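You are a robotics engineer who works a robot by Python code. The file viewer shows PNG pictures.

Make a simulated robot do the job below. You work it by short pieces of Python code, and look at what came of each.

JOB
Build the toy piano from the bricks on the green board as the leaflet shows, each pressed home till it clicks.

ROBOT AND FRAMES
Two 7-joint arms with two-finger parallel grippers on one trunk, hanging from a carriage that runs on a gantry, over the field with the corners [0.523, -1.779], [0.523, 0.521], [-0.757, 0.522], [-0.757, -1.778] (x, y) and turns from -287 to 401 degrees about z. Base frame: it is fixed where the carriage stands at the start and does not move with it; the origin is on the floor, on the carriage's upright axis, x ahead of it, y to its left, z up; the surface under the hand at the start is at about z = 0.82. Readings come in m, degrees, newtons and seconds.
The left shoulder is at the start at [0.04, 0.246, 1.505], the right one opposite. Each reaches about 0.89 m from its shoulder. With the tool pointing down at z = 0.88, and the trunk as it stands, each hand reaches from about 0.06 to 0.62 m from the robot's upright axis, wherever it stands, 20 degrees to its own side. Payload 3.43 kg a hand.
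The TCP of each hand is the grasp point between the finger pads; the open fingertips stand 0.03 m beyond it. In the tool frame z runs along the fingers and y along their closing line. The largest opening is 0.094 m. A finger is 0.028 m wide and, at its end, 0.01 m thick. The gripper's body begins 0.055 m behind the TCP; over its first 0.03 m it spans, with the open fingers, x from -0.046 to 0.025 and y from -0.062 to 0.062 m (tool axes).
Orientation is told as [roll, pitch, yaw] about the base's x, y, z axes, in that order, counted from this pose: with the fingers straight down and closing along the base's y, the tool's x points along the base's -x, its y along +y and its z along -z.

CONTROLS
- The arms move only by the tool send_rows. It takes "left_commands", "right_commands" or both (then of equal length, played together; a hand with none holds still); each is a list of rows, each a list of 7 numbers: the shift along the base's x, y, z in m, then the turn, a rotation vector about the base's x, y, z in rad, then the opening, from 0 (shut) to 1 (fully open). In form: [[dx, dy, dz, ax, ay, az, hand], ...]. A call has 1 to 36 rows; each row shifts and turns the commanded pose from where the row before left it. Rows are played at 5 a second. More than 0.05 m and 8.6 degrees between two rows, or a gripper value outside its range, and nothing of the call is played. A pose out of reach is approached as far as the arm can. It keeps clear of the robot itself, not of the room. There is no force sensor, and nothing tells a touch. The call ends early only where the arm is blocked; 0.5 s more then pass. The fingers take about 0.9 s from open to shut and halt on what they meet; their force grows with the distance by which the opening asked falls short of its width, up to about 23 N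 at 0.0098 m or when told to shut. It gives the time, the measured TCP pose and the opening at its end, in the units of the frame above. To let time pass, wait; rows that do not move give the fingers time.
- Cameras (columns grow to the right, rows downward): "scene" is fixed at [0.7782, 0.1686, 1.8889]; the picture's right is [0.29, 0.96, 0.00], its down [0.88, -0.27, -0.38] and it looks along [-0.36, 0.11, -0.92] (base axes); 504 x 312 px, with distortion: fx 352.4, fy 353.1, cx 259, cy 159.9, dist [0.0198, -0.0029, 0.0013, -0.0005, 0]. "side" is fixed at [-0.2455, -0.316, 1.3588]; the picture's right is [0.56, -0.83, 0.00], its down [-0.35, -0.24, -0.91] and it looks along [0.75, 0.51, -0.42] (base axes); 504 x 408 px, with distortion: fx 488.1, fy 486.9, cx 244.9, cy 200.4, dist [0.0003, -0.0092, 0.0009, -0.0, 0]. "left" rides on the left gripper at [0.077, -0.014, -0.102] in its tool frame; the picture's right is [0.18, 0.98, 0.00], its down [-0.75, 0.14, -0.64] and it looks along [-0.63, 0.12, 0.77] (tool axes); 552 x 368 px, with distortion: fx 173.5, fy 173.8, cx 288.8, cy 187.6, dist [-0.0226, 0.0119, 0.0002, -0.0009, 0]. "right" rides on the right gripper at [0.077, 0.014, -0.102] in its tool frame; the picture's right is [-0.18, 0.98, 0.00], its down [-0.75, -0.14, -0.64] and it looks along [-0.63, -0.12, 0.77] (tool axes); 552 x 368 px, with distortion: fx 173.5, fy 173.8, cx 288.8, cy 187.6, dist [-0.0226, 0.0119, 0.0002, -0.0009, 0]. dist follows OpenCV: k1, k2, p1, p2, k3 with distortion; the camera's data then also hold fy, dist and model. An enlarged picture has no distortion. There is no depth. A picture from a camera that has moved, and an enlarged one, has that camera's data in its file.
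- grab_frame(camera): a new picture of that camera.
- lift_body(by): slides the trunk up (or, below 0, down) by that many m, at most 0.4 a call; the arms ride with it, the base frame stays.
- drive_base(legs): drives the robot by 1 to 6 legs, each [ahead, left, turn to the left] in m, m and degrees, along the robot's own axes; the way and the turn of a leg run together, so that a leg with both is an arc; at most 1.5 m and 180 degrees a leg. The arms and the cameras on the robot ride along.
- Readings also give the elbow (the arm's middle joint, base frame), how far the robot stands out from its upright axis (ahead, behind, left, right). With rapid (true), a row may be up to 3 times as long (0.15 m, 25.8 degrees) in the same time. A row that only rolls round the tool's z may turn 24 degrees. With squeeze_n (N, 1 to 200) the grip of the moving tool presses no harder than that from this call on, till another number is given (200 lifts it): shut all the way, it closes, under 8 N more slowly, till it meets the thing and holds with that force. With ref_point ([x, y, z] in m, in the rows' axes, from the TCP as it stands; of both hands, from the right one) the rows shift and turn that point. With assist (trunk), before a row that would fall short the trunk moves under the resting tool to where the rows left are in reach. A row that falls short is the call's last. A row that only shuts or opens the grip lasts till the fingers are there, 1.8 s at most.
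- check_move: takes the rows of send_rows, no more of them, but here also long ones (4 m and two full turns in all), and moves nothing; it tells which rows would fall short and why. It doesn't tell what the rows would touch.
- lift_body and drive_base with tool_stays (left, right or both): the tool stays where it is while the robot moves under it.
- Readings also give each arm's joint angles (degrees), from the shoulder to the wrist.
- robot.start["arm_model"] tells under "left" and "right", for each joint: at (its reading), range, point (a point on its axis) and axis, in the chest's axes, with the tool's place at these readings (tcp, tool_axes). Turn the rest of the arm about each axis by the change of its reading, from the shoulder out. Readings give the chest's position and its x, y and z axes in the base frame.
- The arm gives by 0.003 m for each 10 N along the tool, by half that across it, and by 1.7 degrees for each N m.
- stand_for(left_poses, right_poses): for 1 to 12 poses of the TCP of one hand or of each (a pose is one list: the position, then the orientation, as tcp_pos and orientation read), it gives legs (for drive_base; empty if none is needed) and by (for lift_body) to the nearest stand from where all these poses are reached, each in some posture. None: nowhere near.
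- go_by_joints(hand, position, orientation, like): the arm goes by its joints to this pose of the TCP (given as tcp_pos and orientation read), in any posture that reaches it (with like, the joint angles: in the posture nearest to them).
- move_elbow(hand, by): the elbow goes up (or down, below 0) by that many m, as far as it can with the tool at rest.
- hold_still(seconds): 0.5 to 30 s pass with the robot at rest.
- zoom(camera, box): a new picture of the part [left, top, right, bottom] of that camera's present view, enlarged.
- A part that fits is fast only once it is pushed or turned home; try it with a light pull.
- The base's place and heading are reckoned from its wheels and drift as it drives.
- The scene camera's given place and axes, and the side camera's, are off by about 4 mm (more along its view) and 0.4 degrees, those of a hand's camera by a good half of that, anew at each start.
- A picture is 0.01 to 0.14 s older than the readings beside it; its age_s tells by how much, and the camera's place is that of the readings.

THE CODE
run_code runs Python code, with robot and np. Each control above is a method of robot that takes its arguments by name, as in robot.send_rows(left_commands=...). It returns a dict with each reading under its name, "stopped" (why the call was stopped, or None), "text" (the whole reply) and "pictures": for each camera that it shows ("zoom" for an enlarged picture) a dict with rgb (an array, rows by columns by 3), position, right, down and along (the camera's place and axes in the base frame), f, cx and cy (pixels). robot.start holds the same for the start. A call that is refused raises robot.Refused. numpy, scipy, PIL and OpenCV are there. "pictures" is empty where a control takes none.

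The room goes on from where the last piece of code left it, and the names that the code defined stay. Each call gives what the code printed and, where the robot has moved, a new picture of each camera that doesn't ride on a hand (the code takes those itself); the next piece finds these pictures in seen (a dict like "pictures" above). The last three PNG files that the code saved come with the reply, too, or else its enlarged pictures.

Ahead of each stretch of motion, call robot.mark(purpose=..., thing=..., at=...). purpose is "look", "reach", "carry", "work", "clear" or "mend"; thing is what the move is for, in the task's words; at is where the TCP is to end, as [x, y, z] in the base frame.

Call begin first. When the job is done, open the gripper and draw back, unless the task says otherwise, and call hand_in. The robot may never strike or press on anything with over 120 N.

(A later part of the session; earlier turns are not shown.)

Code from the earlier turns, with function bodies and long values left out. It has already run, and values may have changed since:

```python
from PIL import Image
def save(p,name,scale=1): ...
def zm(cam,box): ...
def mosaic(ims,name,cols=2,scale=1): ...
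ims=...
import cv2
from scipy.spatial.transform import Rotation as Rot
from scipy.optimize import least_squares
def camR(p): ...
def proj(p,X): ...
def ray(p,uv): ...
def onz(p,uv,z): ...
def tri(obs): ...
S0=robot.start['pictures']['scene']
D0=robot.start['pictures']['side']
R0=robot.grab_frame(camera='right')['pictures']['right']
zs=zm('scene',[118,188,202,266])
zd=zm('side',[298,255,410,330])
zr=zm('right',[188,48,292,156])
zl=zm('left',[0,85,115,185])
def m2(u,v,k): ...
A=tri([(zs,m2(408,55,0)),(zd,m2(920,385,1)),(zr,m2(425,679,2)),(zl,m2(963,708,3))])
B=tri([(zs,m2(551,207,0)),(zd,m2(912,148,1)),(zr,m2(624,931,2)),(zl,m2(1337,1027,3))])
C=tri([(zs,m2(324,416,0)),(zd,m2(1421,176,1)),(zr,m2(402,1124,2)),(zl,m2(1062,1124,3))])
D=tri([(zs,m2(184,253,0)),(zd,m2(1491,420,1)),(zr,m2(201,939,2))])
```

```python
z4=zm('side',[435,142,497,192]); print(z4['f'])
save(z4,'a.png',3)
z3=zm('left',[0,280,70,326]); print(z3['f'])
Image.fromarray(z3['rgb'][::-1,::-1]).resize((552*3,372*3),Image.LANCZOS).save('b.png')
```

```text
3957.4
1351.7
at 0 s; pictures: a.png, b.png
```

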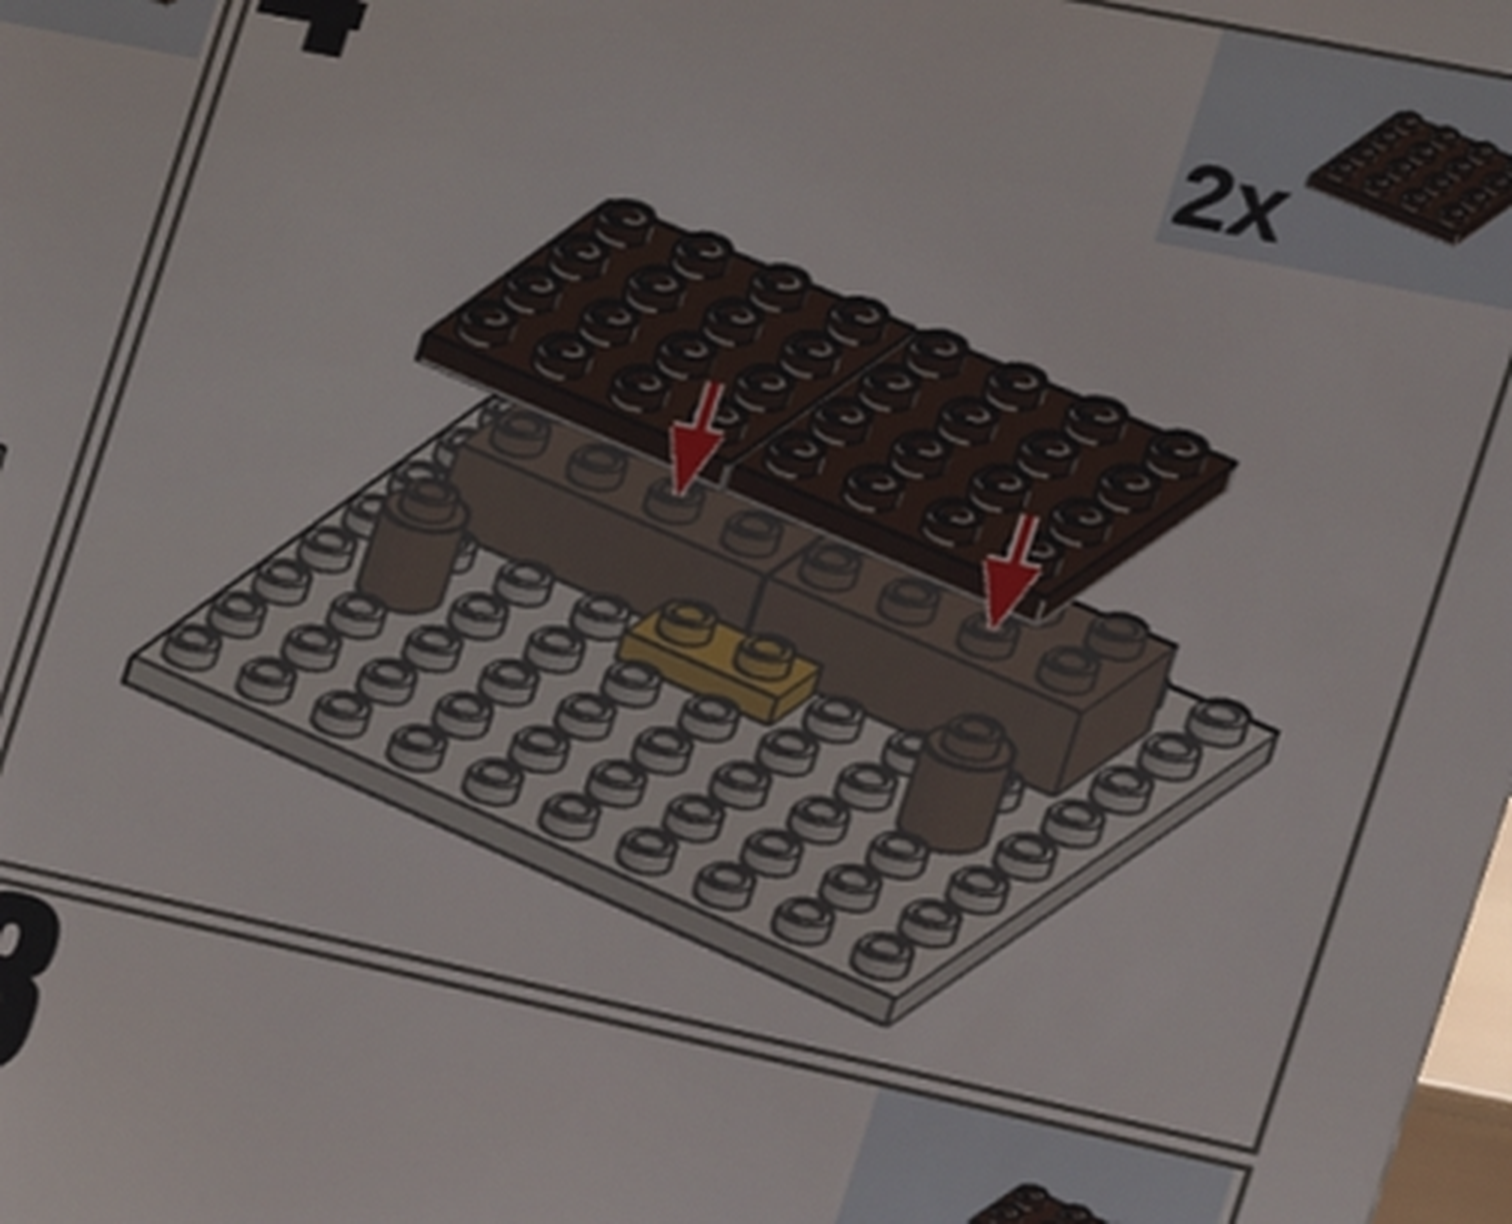

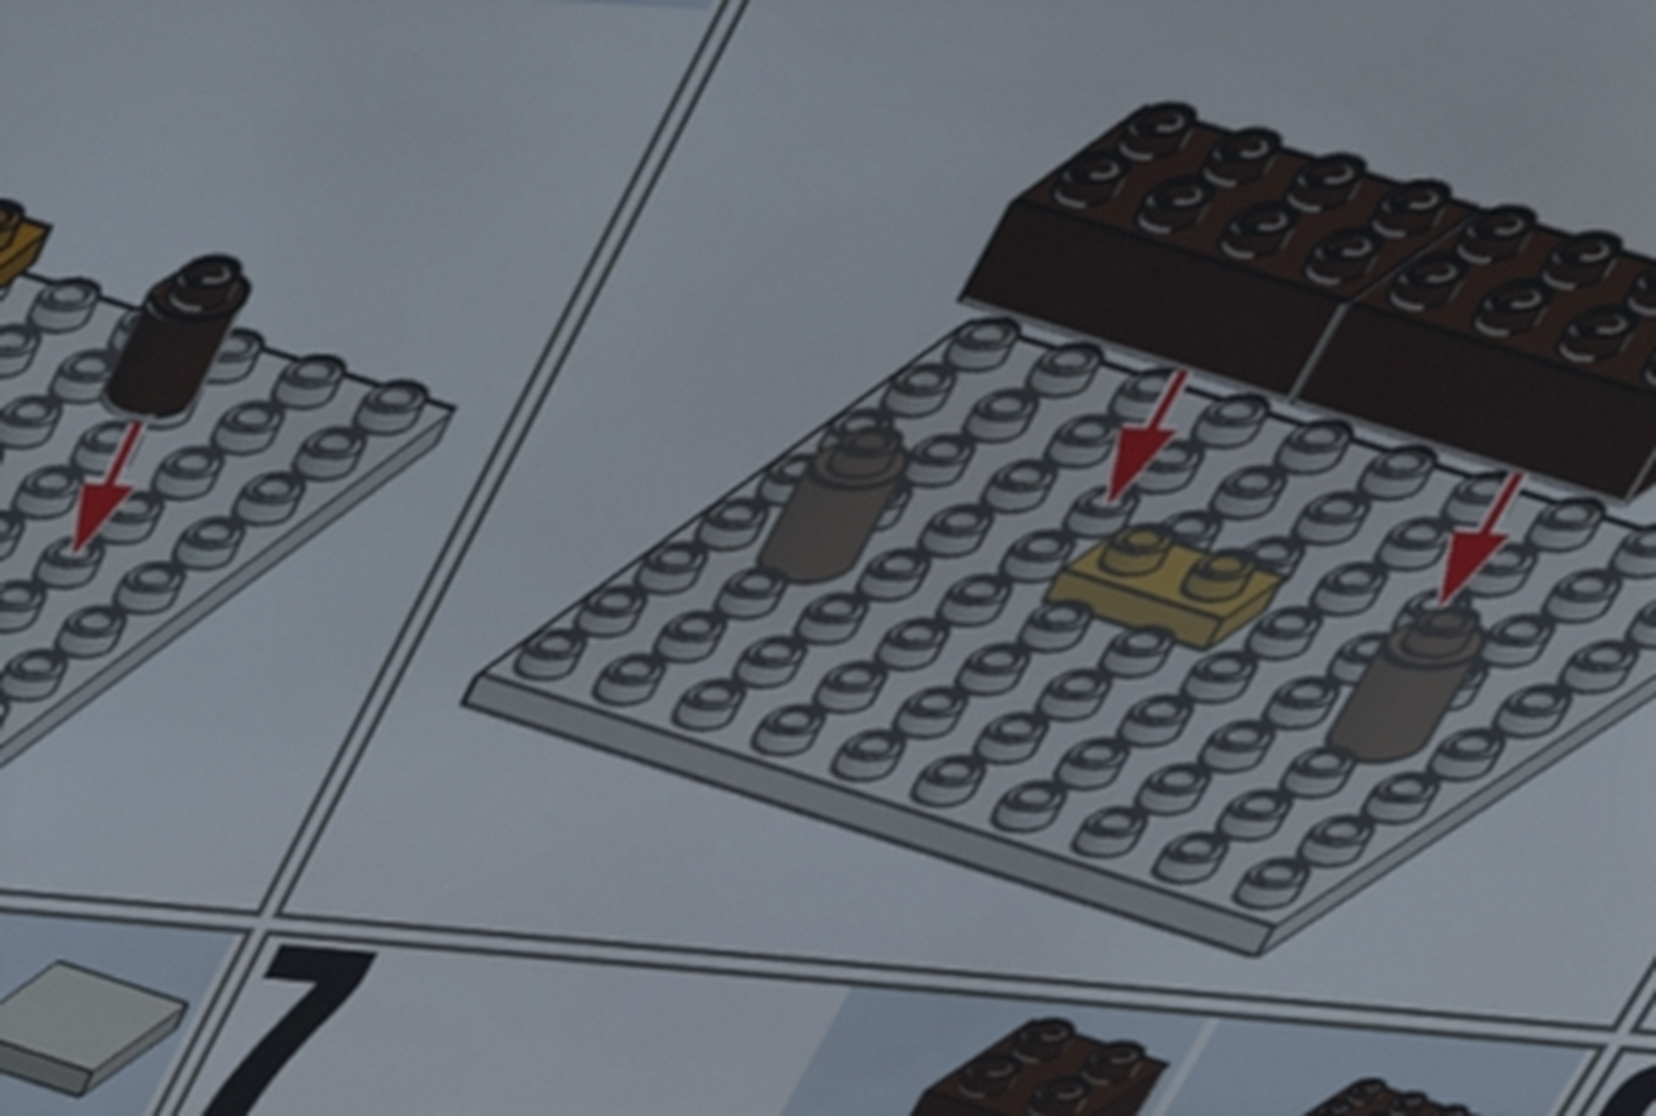

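```python
import time,os
print(os.cpu_count())
src=r'''
from scipy.ndimage import map_coordinates, gaussian_filter
DIM=dict(P=0.016,gap=0.0002,sr=0.0048,si=0.0031,sh=0.0034,rr=0.0078)
HP=0.0064; HB=0.0192
def T_(x=0,y=0,z=0,yaw=0):
    T=np.eye(4); T[:3,:3]=Rot.from_euler('z',yaw,degrees=True).as_matrix(); T[:3,3]=[x,y,z]; return T
def Tv(v):
    T=np.eye(4); T[:3,:3]=Rot.from_rotvec(v[3:6]).as_matrix(); T[:3,3]=v[:3]; return T
def vT(T): return np.r_[T[:3,3],Rot.from_matrix(T[:3,:3]).as_rotvec()]
def Tpo(pos,ori):
    T=np.eye(4); T[:3,:3]=Rot.from_euler('xyz',ori,degrees=True).as_matrix()@np.diag([-1.,1,-1]); T[:3,3]=pos; return T
def poT(T): return T[:3,3].copy(), Rot.from_matrix(T[:3,:3]@np.diag([-1.,1,-1])).as_euler('xyz',degrees=True)
def show(T): return np.r_[T[:3,3]*1000,Rot.from_matrix(T[:3,:3]).as_euler('xyz',degrees=True)].round(2)
inv=np.linalg.inv
def ap(T,X): return np.atleast_2d(X)@T[:3,:3].T+T[:3,3]
def camT(p):
    T=np.eye(4); T[:3,:3]=camR(p); T[:3,3]=p['position']; return T
def withT(p,T):
    q=dict(p); q['position']=T[:3,3].copy(); q['right'],q['down'],q['along']=T[:3,0].copy(),T[:3,1].copy(),T[:3,2].copy(); return q
def piece(nx,ny,h,studs=True,rnd=False,T=None,name=''):
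    return dict(nx=nx,ny=ny,h=h,studs=studs,rnd=rnd,T=np.eye(4) if T is None else T,name=name)
def studxy(pc):
    if not pc['studs']: return np.zeros((0,2))
    return np.array([[(i-(pc['nx']-1)/2)*DIM['P'],(j-(pc['ny']-1)/2)*DIM['P']] for i in range(pc['nx']) for j in range(pc['ny'])])
def half(pc): return pc['nx']*DIM['P']/2-DIM['gap'],pc['ny']*DIM['P']/2-DIM['gap']
def samples(pc,C,step=0.0015,nc=16):
    """local points, tangents, outward dir, kind. C: camera position in the piece's frame"""
    P=[];Tn=[];K=[];O=[]
    def line(a,b,k,o):
        a=np.array(a,float);b=np.array(b,float);L=np.linalg.norm(b-a);n=max(2,int(L/step)); m=min(0.0008,L/4)/L
        for t in np.linspace(m,1-m,n): P.append(a+(b-a)*t);Tn.append((b-a)/L);K.append(k);O.append(o)
    def circ(c,r,k,n,front=False):
        for a in (np.arange(n)+.5)*2*np.pi/n:
            o=np.array([np.cos(a),np.sin(a),0]); X=np.array(c)+r*o
            if front and (C-X)@o/np.linalg.norm((C-X)[:2])<0.25: continue
            P.append(X);Tn.append([-o[1],o[0],0]);K.append(k);O.append(o)
    h=pc['h']
    if pc['rnd']:
        r=DIM['rr']; circ([0,0,h],r,0,32); circ([0,0,0],r,1,32,True)
        d=np.hypot(*C[:2]); a0=np.arctan2(C[1],C[0])
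        if d>r*2:
            for s in(-1,1):
                a=a0+s*np.arccos(r/d); o=np.array([np.cos(a),np.sin(a),0]); line(o*r,o*r+[0,0,h],2,o)
    else:
        a,b=half(pc); cs=np.array([[a,-b],[a,b],[-a,b],[-a,-b]]); ns=np.array([[1,0,0],[0,1,0],[-1,0,0],[0,-1,0]],float)
        vis=[]
        for k in range(4):
            m=np.r_[(cs[k]+cs[(k+1)%4])/2,h/2]; vis.append((C-m)@ns[k]/np.linalg.norm(C-m))
        for k in range(4):
            c0,c1=cs[k],cs[(k+1)%4]
            if (C[2]>h and not 0<vis[k]*h<0.0006) or vis[k]>0.05: line([*c0,h],[*c1,h],0,ns[k])
            if vis[k]*h>0.0006 or C[2]<0: line([*c0,0],[*c1,0],1,ns[k])
            if max(vis[k],vis[k-1])>0.08 and np.hypot(*C[:2])>0.3*abs(C[2]): line([*c0,0],[*c0,h],2,ns[k]+ns[k-1])
    if C[2]>h:
      for s in studxy(pc):
        circ([*s,h+DIM['sh']],DIM['sr'],3,nc); circ([*s,h+DIM['sh']],DIM['si'],4,nc)
    return np.array(P),np.array(Tn,float),np.array(O,float),np.array(K)
def hit_box(X,C,lo,hi):
    d=C-X; d=np.where(abs(d)<1e-12,1e-12,d); t0=(lo-X)/d;t1=(hi-X)/d
    a=np.minimum(t0,t1).max(1);b=np.maximum(t0,t1).min(1); return (b>np.maximum(a,0))&(a<1)
def hit_cyl(X,C,cs,r,z0,z1):
    d=C-X; dz=np.where(abs(d[:,2])<1e-12,1e-12,d[:,2]); ta=(z0-X[:,2])/dz;tb=(z1-X[:,2])/dz
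    lo=np.maximum(np.minimum(ta,tb),0);hi=np.minimum(np.maximum(ta,tb),1); out=np.zeros(len(X),bool); m=hi>lo
    if not m.any(): return out
    e=X[m,None,:2]-cs[None]; dd=d[m,None,:2]; t=-(e*dd).sum(2)/np.maximum((dd*dd).sum(2),1e-12); t=np.clip(t,lo[m,None],hi[m,None])
    out[m]=(np.linalg.norm(e+t[...,None]*dd,axis=2)<r).any(1); return out
def occluded(X,C,occ,own=None,grow=0.0003):
    o=np.zeros(len(X),bool)
    for q in occ:
        Ti=inv(q['T']); x=ap(Ti,X); c=ap(Ti,C)[0]
        if 'lo' in q: o|=hit_box(x,c,np.array(q['lo']),np.array(q['hi'])); continue
        g=-0.00008 if q is own else -0.00005
        if q['rnd']: o|=hit_cyl(x,c,np.zeros((1,2)),DIM['rr']+g,-g,q['h']+g)
        else:
            a,b=half(q); o|=hit_box(x,c,np.array([-a-g,-b-g,-g]),np.array([a+g,b+g,q['h']+g]))
        if q['studs']: o|=hit_cyl(x,c,studxy(q),DIM['sr']+grow,q['h'],q['h']+DIM['sh']-0.00005)
    return o
def prep(v):
    if '_g' not in v:
        im=np.sqrt(v['rgb'].astype(np.float32)/255)*255
        v['_g']=cv2.GaussianBlur(im,(0,0),0.7)
    return v['_g']
def match(v,pc,occ,rng,kinds=None,step=0.0015,nc=16,minG=1.5):
    """returns local pts, image normals, matched uv, weights, kinds"""
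    C=v['position']; P,Tn,O,K=samples(pc,ap(inv(pc['T']),C)[0],step,nc)
    X=ap(pc['T'],P); uv=proj(v,X); H,W=v['rgb'].shape[:2]
    dep=(X-C)@camR(v)[:,2]
    m=(uv[:,0]>4)&(uv[:,0]<W-5)&(uv[:,1]>4)&(uv[:,1]<H-5)&(dep>0.01)
    if kinds is not None: m&=np.isin(K,kinds)
    P,Tn,O,K,X,uv,dep=[a[m] for a in (P,Tn,O,K,X,uv,dep)]
    if len(P)==0: return None
    m=~occluded(X,C,[pc]+[q for q in occ if q is not pc],pc)
    P,Tn,O,K,X,uv,dep=[a[m] for a in (P,Tn,O,K,X,uv,dep)]
    if len(P)==0: return None
    t=proj(v,ap(pc['T'],P+Tn*1e-4))-uv; t/=np.linalg.norm(t,axis=1)[:,None]+1e-12; n=np.c_[-t[:,1],t[:,0]]
    o=proj(v,ap(pc['T'],P+O*1e-4))-uv; n*=np.where((n*o).sum(1)<0,-1,1)[:,None]
    r=max(1.5,rng*v['f']/np.median(dep)); s=np.arange(-np.ceil(r)-1,np.ceil(r)+1.01,0.5)
    g=prep(v); prof=0
    for w in (-1,0,1):
        q=uv[:,None]+n[:,None]*s[None,:,None]+t[:,None]*w*0.8
        prof=prof+cv2.remap(g,q[...,0].astype(np.float32),q[...,1].astype(np.float32),cv2.INTER_LINEAR,borderMode=cv2.BORDER_REPLICATE)/3
    d=prof[:,2:]-prof[:,:-2]; ss=s[1:-1]
    G=np.linalg.norm(d,axis=2)/np.sqrt(3); G=np.where((K==4)[:,None],np.maximum(d.mean(2),0),G)
    pk=np.zeros_like(G,bool); pk[:,1:-1]=(G[:,1:-1]>=G[:,:-2])&(G[:,1:-1]>G[:,2:])
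    sc=np.sqrt(G)*pk*np.exp(-0.5*(ss/(0.7*r))**2); k=sc.argmax(1); k=np.clip(k,1,len(ss)-2); i=np.arange(len(k))
    a,b,c=G[i,k-1],G[i,k],G[i,k+1]; off=ss[k]+0.5*np.clip(0.5*(a-c)/np.minimum(a-2*b+c,-1e-6),-1,1)
    ok=(sc[i,k]>0)&(b>minG); w=np.minimum(b/8,1)
    return dict(P=P[ok],n=n[ok],uv=(uv+n*off[:,None])[ok],w=w[ok],K=K[ok],O=O[ok],off=off[ok],pc=pc,v=v,N=len(P))
def fit(views,pcs,occ=(),dof=(0,1,5),rngs=(0.002,0.0012,0.0007,0.0005,0.0004),kinds=None,prior=None,frame=None,step=0.0015,nc=16,verbose=False):
    """moves the pieces together (rigidly) about the first one's frame"""
    if isinstance(pcs,dict): pcs=[pcs]
    occ=list(occ)+[p for p in pcs if not any(p is q for q in occ)]; dof=list(dof)
    F0=(pcs[0]['T'] if frame is None else frame).copy(); rel=[inv(F0)@p['T'] for p in pcs]; x=np.zeros(len(dof)); info=None
    def TT(x):
        v=np.zeros(6); v[dof]=x; return F0@Tv(v)
    for rng in rngs:
        M=[]
        for v in views:
            for p,rl in zip(pcs,rel):
                m=match(v,p,occ,rng,kinds,step,nc)
                if m and len(m['P']): m['Q']=ap(rl,m['P']); m['R']=camR(v); M.append(m)
        if not M: print('no edges'); return None
        def res(x,raw=False):
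            T=TT(x); r=[]
            for m in M:
                v=m['v']; c=(ap(T,m['Q'])-v['position'])@m['R']; uv=c[:,:2]/c[:,2:]*v['f']+[v['cx'],v['cy']]
                r.append(((uv-m['uv'])*m['n']).sum(1))
            r=np.concatenate(r); return r
        w0=np.concatenate([m['w'] for m in M]); sc=np.concatenate([np.full(len(m['w']),max(0.6,0.3*rng*m['v']['f']/np.linalg.norm(F0[:3,3]-m['v']['position']))) for m in M])
        for it in range(6):
            r=res(x); J=np.array([(res(x+1e-6*e)-r)/1e-6 for e in np.eye(len(x))]).T
            w=w0/(1+(r/sc)**2)**2 if it>0 else w0/(1+(r/sc/2)**2)
            A=J.T@(J*w[:,None]); b=J.T@(w*r)
            pr=1/np.array(prior if prior is not None else [0.02]*3+[0.5]*3)[dof]**2
            A=A+np.diag(pr); b=b+pr*x; x=x-np.linalg.solve(A,b)
        for p,rl in zip(pcs,rel): p['T']=TT(x)@rl
        r=res(x); info=dict(n=len(r),N=sum(m['N'] for m in M),inl=float((abs(r)<0.8).mean()),med=float(np.median(abs(r))),sd=np.sqrt(np.diag(inv(A)))*np.array([1000]*3+[57.3]*3)[dof],x=x*np.array([1000]*3+[57.3]*3)[dof],M=M,r=r,A=A)
    if verbose: print({k:(np.round(v,2)) for k,v in info.items() if k not in('M','r','A')})
    return info
def overlay(v,pcs,occ=(),scale=2,col=(0,255,0),im=None,gain=1.0):
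    if isinstance(pcs,dict): pcs=[pcs]
    if im is None: im=cv2.resize((255*(v['rgb']/255.)**(1/gain)).astype(np.uint8),None,fx=scale,fy=scale,interpolation=cv2.INTER_CUBIC)
    for pc in pcs:
        P,Tn,O,K=samples(pc,ap(inv(pc['T']),v['position'])[0],0.001,16); X=ap(pc['T'],P)
        X=X[~occluded(X,v['position'],list(pcs)+[q for q in occ if not any(q is p for p in pcs)],pc)]
        X=X[(X-v['position'])@camR(v)[:,2]>0.01]
        if len(X)==0: continue
        for u in (proj(v,X)+0.5)*scale-0.5:
            if abs(u).max()<5000: cv2.circle(im,(int(round(u[0])),int(round(u[1]))),1,col,-1)
    return im
'''
open('vis.py','w').write(src); exec(src)
base=piece(10,8,HP,T=T_(0.477,-0.0613,0.824,-61.6),name='base')
def init_corners(v,uvs):
    obj=np.array([[-4.5,-3.5],[-4.5,3.5],[4.5,3.5],[4.5,-3.5]])*0.016
    obj=np.c_[obj,np.full(4,HP+DIM['sh'])]
    f=lambda x:(proj(v,ap(base['T']@Tv(x),obj))-uvs).ravel()
    r=least_squares(f,np.zeros(6)); return base['T']@Tv(r.x)
cor={0:[(408,55),(551,207),(324,416),(184,253)],1:[(920,385),(912,148),(1421,176),(1491,420)],2:[(425,679),(624,931),(402,1124),(201,939)]}
ims=[];bf={}
for k,v in enumerate((zs,zd,zr)):
    pc=piece(10,8,HP,T=init_corners(v,np.array([m2(*c,k) for c in cor[k]])-0.17))
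    i=fit([v],pc,dof=range(6),rngs=(0.001,0.0007,0.0005),verbose=True); print(show(pc['T'])); bf[k]=pc
    Ks=np.concatenate([m['K'] for m in i['M']]); print([ (kk,np.median(-i['r'][Ks==kk]).round(2)) for kk in range(5) if (Ks==kk).any()])
    ims.append(overlay(v,pc))
mosaic(ims[1:],'a.png',1)
```

```text
2
{'n': np.int64(3040), 'N': np.int64(3056), 'inl': np.float64(0.96), 'med': np.float64(0.34), 'sd': array([0.04, 0.18, 0.48, 0.12, 0.13, 0.04]), 'x': array([-0.  ,  0.41,  2.06,  0.27,  0.38, -0.01])}
[478.93 -56.91 822.4    0.49   0.5  -61.73]
[(0, np.float64(0.02)), (1, np.float64(-1.56)), (2, np.float64(-0.27)), (3, np.float64(-0.19)), (4, np.float64(-0.47))]
{'n': np.int64(2902), 'N': np.int64(2913), 'inl': np.float64(0.85), 'med': np.float64(0.43), 'sd': array([0.05, 0.27, 0.18, 0.03, 0.03, 0.03]), 'x': array([ 0.48,  2.82, -1.88,  0.31,  0.03, -0.  ])}
[481.68 -61.86 822.27   0.16  -0.04 -61.97]
[(0, np.float64(-0.08)), (1, np.float64(0.68)), (2, np.float64(0.58)), (3, np.float64(-0.31)), (4, np.float64(-0.47))]
{'n': np.int64(3029), 'N': np.int64(3035), 'inl': np.float64(0.88), 'med': np.float64(0.41), 'sd': array([0.07, 0.02, 0.17, 0.1 , 0.08, 0.02]), 'x': array([ 0.22, -0.09,  0.07, -0.17,  0.33, -0.03])}
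[476.42 -63.77 820.33  -0.3    0.12 -61.76]
[(0, np.float64(0.04)), (1, np.float64(-1.06)), (2, np.float64(-0.49)), (3, np.float64(-0.27)), (4, np.float64(-0.55))]
at 0 s; pictures: a.png
```

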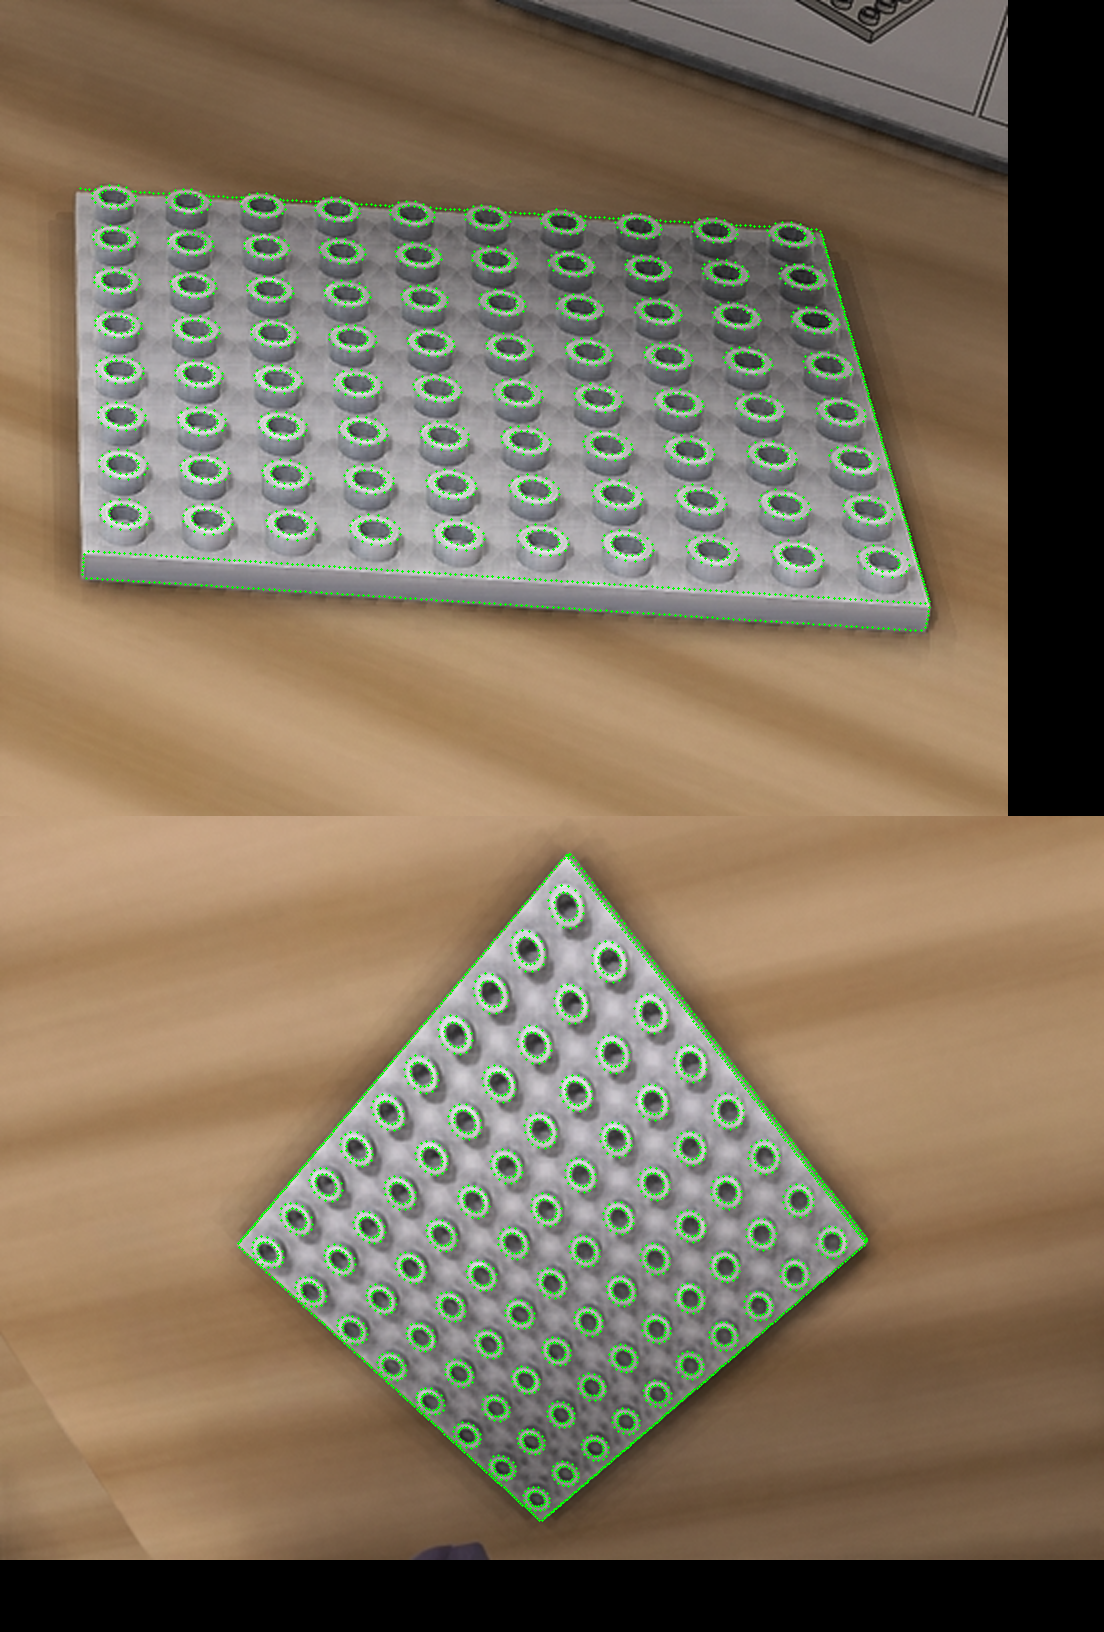

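```python
SZ=dict(scene=(504,312),side=(504,408),left=(552,368),right=(552,368))
def tiles(cam,g,X,z=6.0,pad=3,maxn=12):
    """zoom tiles that cover points X (g: an unzoomed picture of that camera)"""
    W,H=SZ[cam]; uv=proj(g,X); lo=np.maximum(uv.min(0)-pad,0); hi=np.minimum(uv.max(0)+pad,[W,H]); w,h=W/z,H/z
    nx=max(1,int(np.ceil((hi[0]-lo[0]-2)/(w-2)))); ny=max(1,int(np.ceil((hi[1]-lo[1]-2)/(h-2)))); out=[]
    if nx*ny>maxn: return tiles(cam,g,X,z*0.85,pad,maxn)
    xs=[(lo[0]+hi[0]-w)/2] if nx==1 else np.linspace(lo[0],hi[0]-w,nx); ys=[(lo[1]+hi[1]-h)/2] if ny==1 else np.linspace(lo[1],hi[1]-h,ny)
    for y in ys:
        for x in xs:
            x=float(np.clip(x,0,W-w)); y=float(np.clip(y,0,H-h)); out.append(zm(cam,[x,y,x+w,y+h]))
    return out
def bbox(pc,m=0.0):
    a,b=half(pc); a+=m;b+=m
    return ap(pc['T'],[[sx*a,sy*b,z] for sx in(-1,1) for sy in(-1,1) for z in(-m*0,pc['h']+0.005)])
t0=time.time()
Vs=tiles('scene',S0,bbox(bf[0])); Vd=tiles('side',D0,bbox(bf[1])); Vr=tiles('right',R0,bbox(bf[2])); print(len(Vs),len(Vd),len(Vr),time.time()-t0)
DIM.update(sh=0.004,sr=0.0047,si=0.0028)
def dimfit(sets):
    # joint: pose of each + dims
    allM=[fit(V,pc,dof=range(6),rngs=(0.0008,0.0005,0.0005))['M'] for V,pc in sets]
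    def res(x):
        r=[]
        for k,(M,(V,pc)) in enumerate(zip(allM,sets)):
            T=pc['T']@Tv(x[5+6*k:11+6*k])
            for m in M:
                P=m['P'].copy();K=m['K'];O=m['O']
                P[K>=3,2]+=x[0]; P[K==3]+=O[K==3]*x[1]; P[K==4]+=O[K==4]*x[2]; P[K<=2]-=O[K<=2]*x[3]; P[K==1,2]-=x[4]
                r.append(((proj(m['v'],ap(T,P))-m['uv'])*m['n']).sum(1)*np.sqrt(m['w']))
        return np.concatenate(r)
    s=least_squares(res,np.zeros(5+6*len(sets)),loss='cauchy',f_scale=0.5,x_scale=1e-3); return s
for it in range(2):
    s=dimfit([(Vs,bf[0]),(Vd,bf[1]),(Vr,bf[2])]); print(s.x[:5]*1000,np.median(abs(s.fun)))
    DIM['sh']+=s.x[0];DIM['sr']+=s.x[1];DIM['si']+=s.x[2];DIM['gap']+=s.x[3]; print(DIM)
for k in range(3): print(show(bf[k]['T']))
Image.fromarray(overlay(Vd[0],bf[1],scale=3)).save('a.png')
```

```text
2 2 4 4.201130151748657
[ 0.1935 -0.0823  0.084  -0.0244 -0.5462] 0.15311185849924713
{'P': 0.016, 'gap': np.float64(0.00017556453523148255), 'sr': np.float64(0.004617734939359155), 'si': np.float64(0.0028840446859383), 'sh': np.float64(0.004193518320548933), 'rr': 0.0078}
[-0.001   0.0002  0.0005  0.0001 -0.5346] 0.1436627934817582
{'P': 0.016, 'gap': np.float64(0.00017566391559824956), 'sr': np.float64(0.004617915980113389), 'si': np.float64(0.0028845932825615444), 'sh': np.float64(0.004192526212760896), 'rr': 0.0078}
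[478.79 -57.   820.81   0.24   0.31 -61.73]
[479.48 -62.74 823.03   0.04  -0.07 -62.01]
[476.42 -63.49 820.16  -0.3   -0.13 -61.75]
at 0 s; pictures: a.png
```

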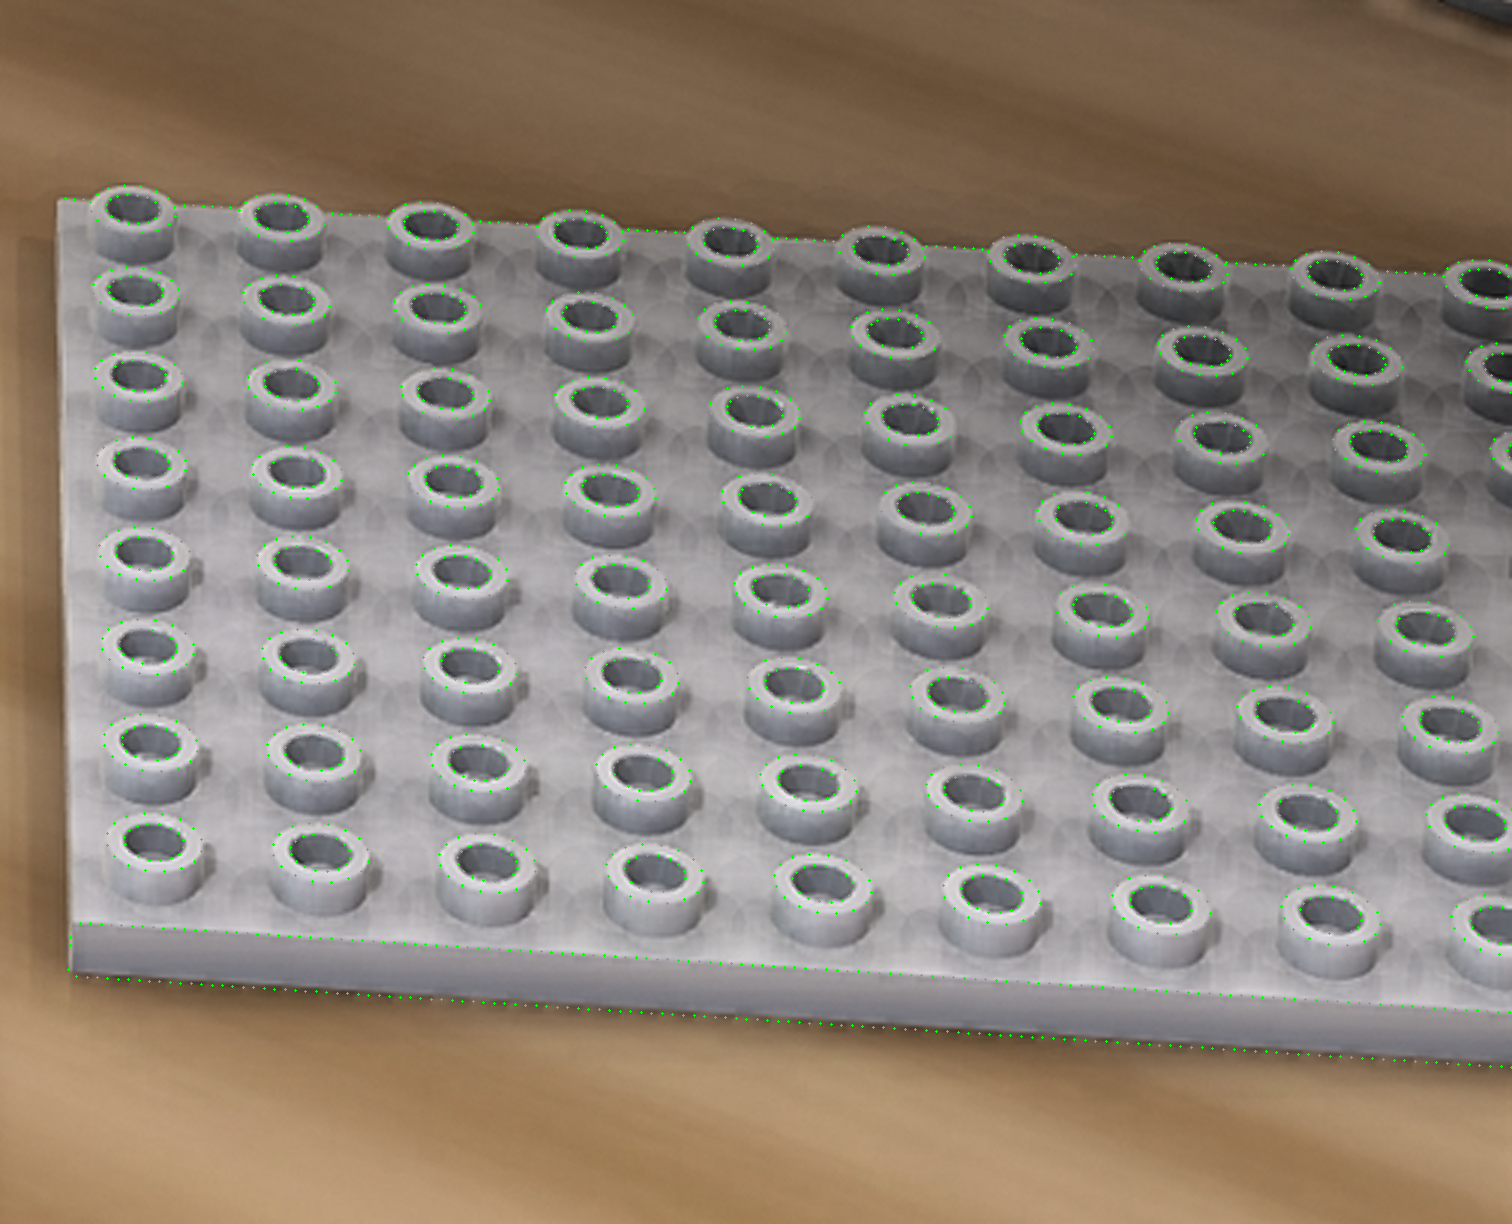

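```python
def score(v,pc,dxy,kinds=(0,3,4)):
    P,Tn,O,K=samples(pc,ap(inv(pc['T']),v['position'])[0],0.002,8); m=np.isin(K,kinds); P,Tn=P[m],Tn[m]
    if '_gx' not in v:
        g=cv2.GaussianBlur(prep(v),(0,0),1.0); v['_gx']=cv2.Sobel(g,cv2.CV_32F,1,0)/8; v['_gy']=cv2.Sobel(g,cv2.CV_32F,0,1)/8
    X=ap(pc['T'],P); uv=proj(v,X); t=proj(v,ap(pc['T'],P+Tn*1e-4))-uv; t/=np.linalg.norm(t,axis=1)[:,None]
    XX=(X[None]+dxy[:,None]).reshape(-1,3); q=proj(v,XX).reshape(len(dxy),-1,2).astype(np.float32)
    gx=cv2.remap(v['_gx'],q[...,0],q[...,1],cv2.INTER_LINEAR); gy=cv2.remap(v['_gy'],q[...,0],q[...,1],cv2.INTER_LINEAR)
    G=np.linalg.norm(-gx*t[None,:,1,None]+gy*t[None,:,0,None],axis=2); return np.sqrt(G).mean(1)
def search(views,pc,r=0.008,st=0.001,yaws=(0,),kinds=(0,3,4)):
    g=np.arange(-r,r+1e-9,st); d=np.array([[a,b,0] for a in g for b in g]); T0=pc['T'].copy(); best=(-1,None)
    for y in yaws:
        pc['T']=T0@T_(yaw=y); s=sum(score(v,pc,d,kinds) for v in views); k=s.argmax()
        if s[k]>best[0]: T=pc['T'].copy(); T[:3,3]+=d[k]; best=(s[k],T)
    pc['T']=best[1]; return best[0]
HP=0.0062
# provisional: line the fixed cameras up with the plate as the right hand camera sees it
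Tb0=T_(0.4775,-0.0625,0.8213,-61.8)
COR={'scene':Tb0@inv(bf[0]['T']),'side':Tb0@inv(bf[1]['T'])}
def fixv(v,cam): return withT(v,COR[cam]@camT(v))
spec=dict(yel=(2,1,HP,0,(242,153)),w1=(2,2,HP,0,(264,147)),w2=(2,2,HP,0,(264,187)),p44a=(4,4,HP,1,(240,213)),blk1=(2,1,HP,0,(283,220)),b22a=(2,2,HB,1,(306,235)),p24a=(4,2,HP,1,(348,244)),b24c=(4,2,HB,1,(395,241)),b22b=(2,2,HB,1,(417,240)),p44b=(4,4,HP,1,(415,208)),w3=(2,2,HP,0,(376,201)),b24b=(4,2,HB,1,(354,202)),r1=(1,1,HB,1,(327.5,209)),r2=(1,1,HB,1,(398,186)),blk2=(2,1,HP,0,(357,170)),red=(4,2,HB,1,(381,158)),pur=(3,1,HB,1,(375,134)),blue=(2,1,HB,1,(336,131)),b24a=(4,2,HB,1,(323,145)),p24b=(4,2,HP,1,(330,167)),org=(4,2,HP,1,(314,177)),grn=(2,2,HB,1,(316,197)))
PC={};VW={}
ZB=0.8275
for n,(nx,ny,h,st,uv) in spec.items():
    z0=0.8213 if n=='p44a' else (0.8255 if n=='yel' else ZB)
    c=onz(S0,uv,z0+h*0.6)[0]; pc=piece(nx,ny,h,bool(st),n in('r1','r2'),T_(c[0],c[1],z0),n)
    v=tiles('scene',S0,c[None],6)[0]; vs=fixv(v,'scene')
    pc['T'][:2,3]=onz(vs,proj(v,c),z0+h*0.6)[0,:2]
    search([vs],pc,0.006,0.001,[0] if pc['rnd'] else np.arange(0,90 if nx==ny else 180,4))
    i=fit([vs],pc,dof=(0,1) if pc['rnd'] else (0,1,5),rngs=(0.0012,0.0008,0.0006))
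    PC[n]=pc; VW[n]={'scene':v,'side':tiles('side',D0,pc['T'][None,:3,3],6)[0]}
    print(n,show(pc['T']),round(i['inl'],2))
def crop(v,pcs,w=200,h=160,scale=2,occ=(),gain=1.3):
    pcs=[pcs] if isinstance(pcs,dict) else pcs
    im=overlay(v,pcs,occ,scale=scale,gain=gain); u=proj(v,ap(pcs[0]['T'],[0,0,pcs[0]['h']/2]))[0]*scale
    return Image.fromarray(im).crop((int(u[0]-w*scale/2),int(u[1]-h*scale/2),int(u[0]+w*scale/2),int(u[1]+h*scale/2)))
mosaic([crop(fixv(VW[n]['scene'],'scene'),PC[n],150,150) for n in PC],'a.png',6)
mosaic([crop(fixv(VW[n]['side'],'side'),PC[n],190,150) for n in PC],'b.png',5)
```

```text
yel [320.16 244.8  825.5    0.     0.   164.62] 0.79
w1 [322.91 318.38 827.5    0.     0.    12.97] 0.95
w2 [454.31 275.81 827.5    0.     0.    69.49] 0.99
p44a [510.16 183.22 821.3    0.     0.    40.05] 0.9
blk1 [571.72 299.24 827.5    0.     0.   126.24] 0.78
b22a [634.75 351.56 827.5    0.     0.    61.58] 0.82
p24a [694.22 462.78 827.5    0.     0.    98.78] 0.95
b24c [726.9  589.87 827.5    0.     0.   130.87] 0.85
b22b [740.67 655.89 827.5    0.     0.     5.33] 0.9
p44b [651.58 697.64 827.5    0.     0.     7.57] 0.97
w3 [596.76 592.53 827.5    0.     0.    82.15] 0.96
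b24b [581.06 526.45 827.5    0.     0.    13.55] 0.97
r1 [578.2  441.46 827.5    0.     0.     0.  ] 0.83
r2 [573.7  675.43 827.5    0.     0.     0.  ] 0.76
blk2 [488.29 576.98 827.5    0.     0.   101.39] 0.76
red [472.53 665.11 827.5    0.     0.   173.33] 0.91
pur [389.37 683.27 827.5    0.     0.    93.03] 0.99
blue [340.5  560.69 827.5    0.     0.    10.98] 0.96
b24a [372.79 503.81 827.5    0.     0.    15.43] 0.97
p24b [454.87 500.13 827.5    0.     0.     1.01] 0.99
org [466.74 439.   827.5    0.     0.    91.18] 0.97
grn [531.04 420.73 827.5    0.     0.     1.67] 0.91
at 0 s; pictures: a.png, b.png
```

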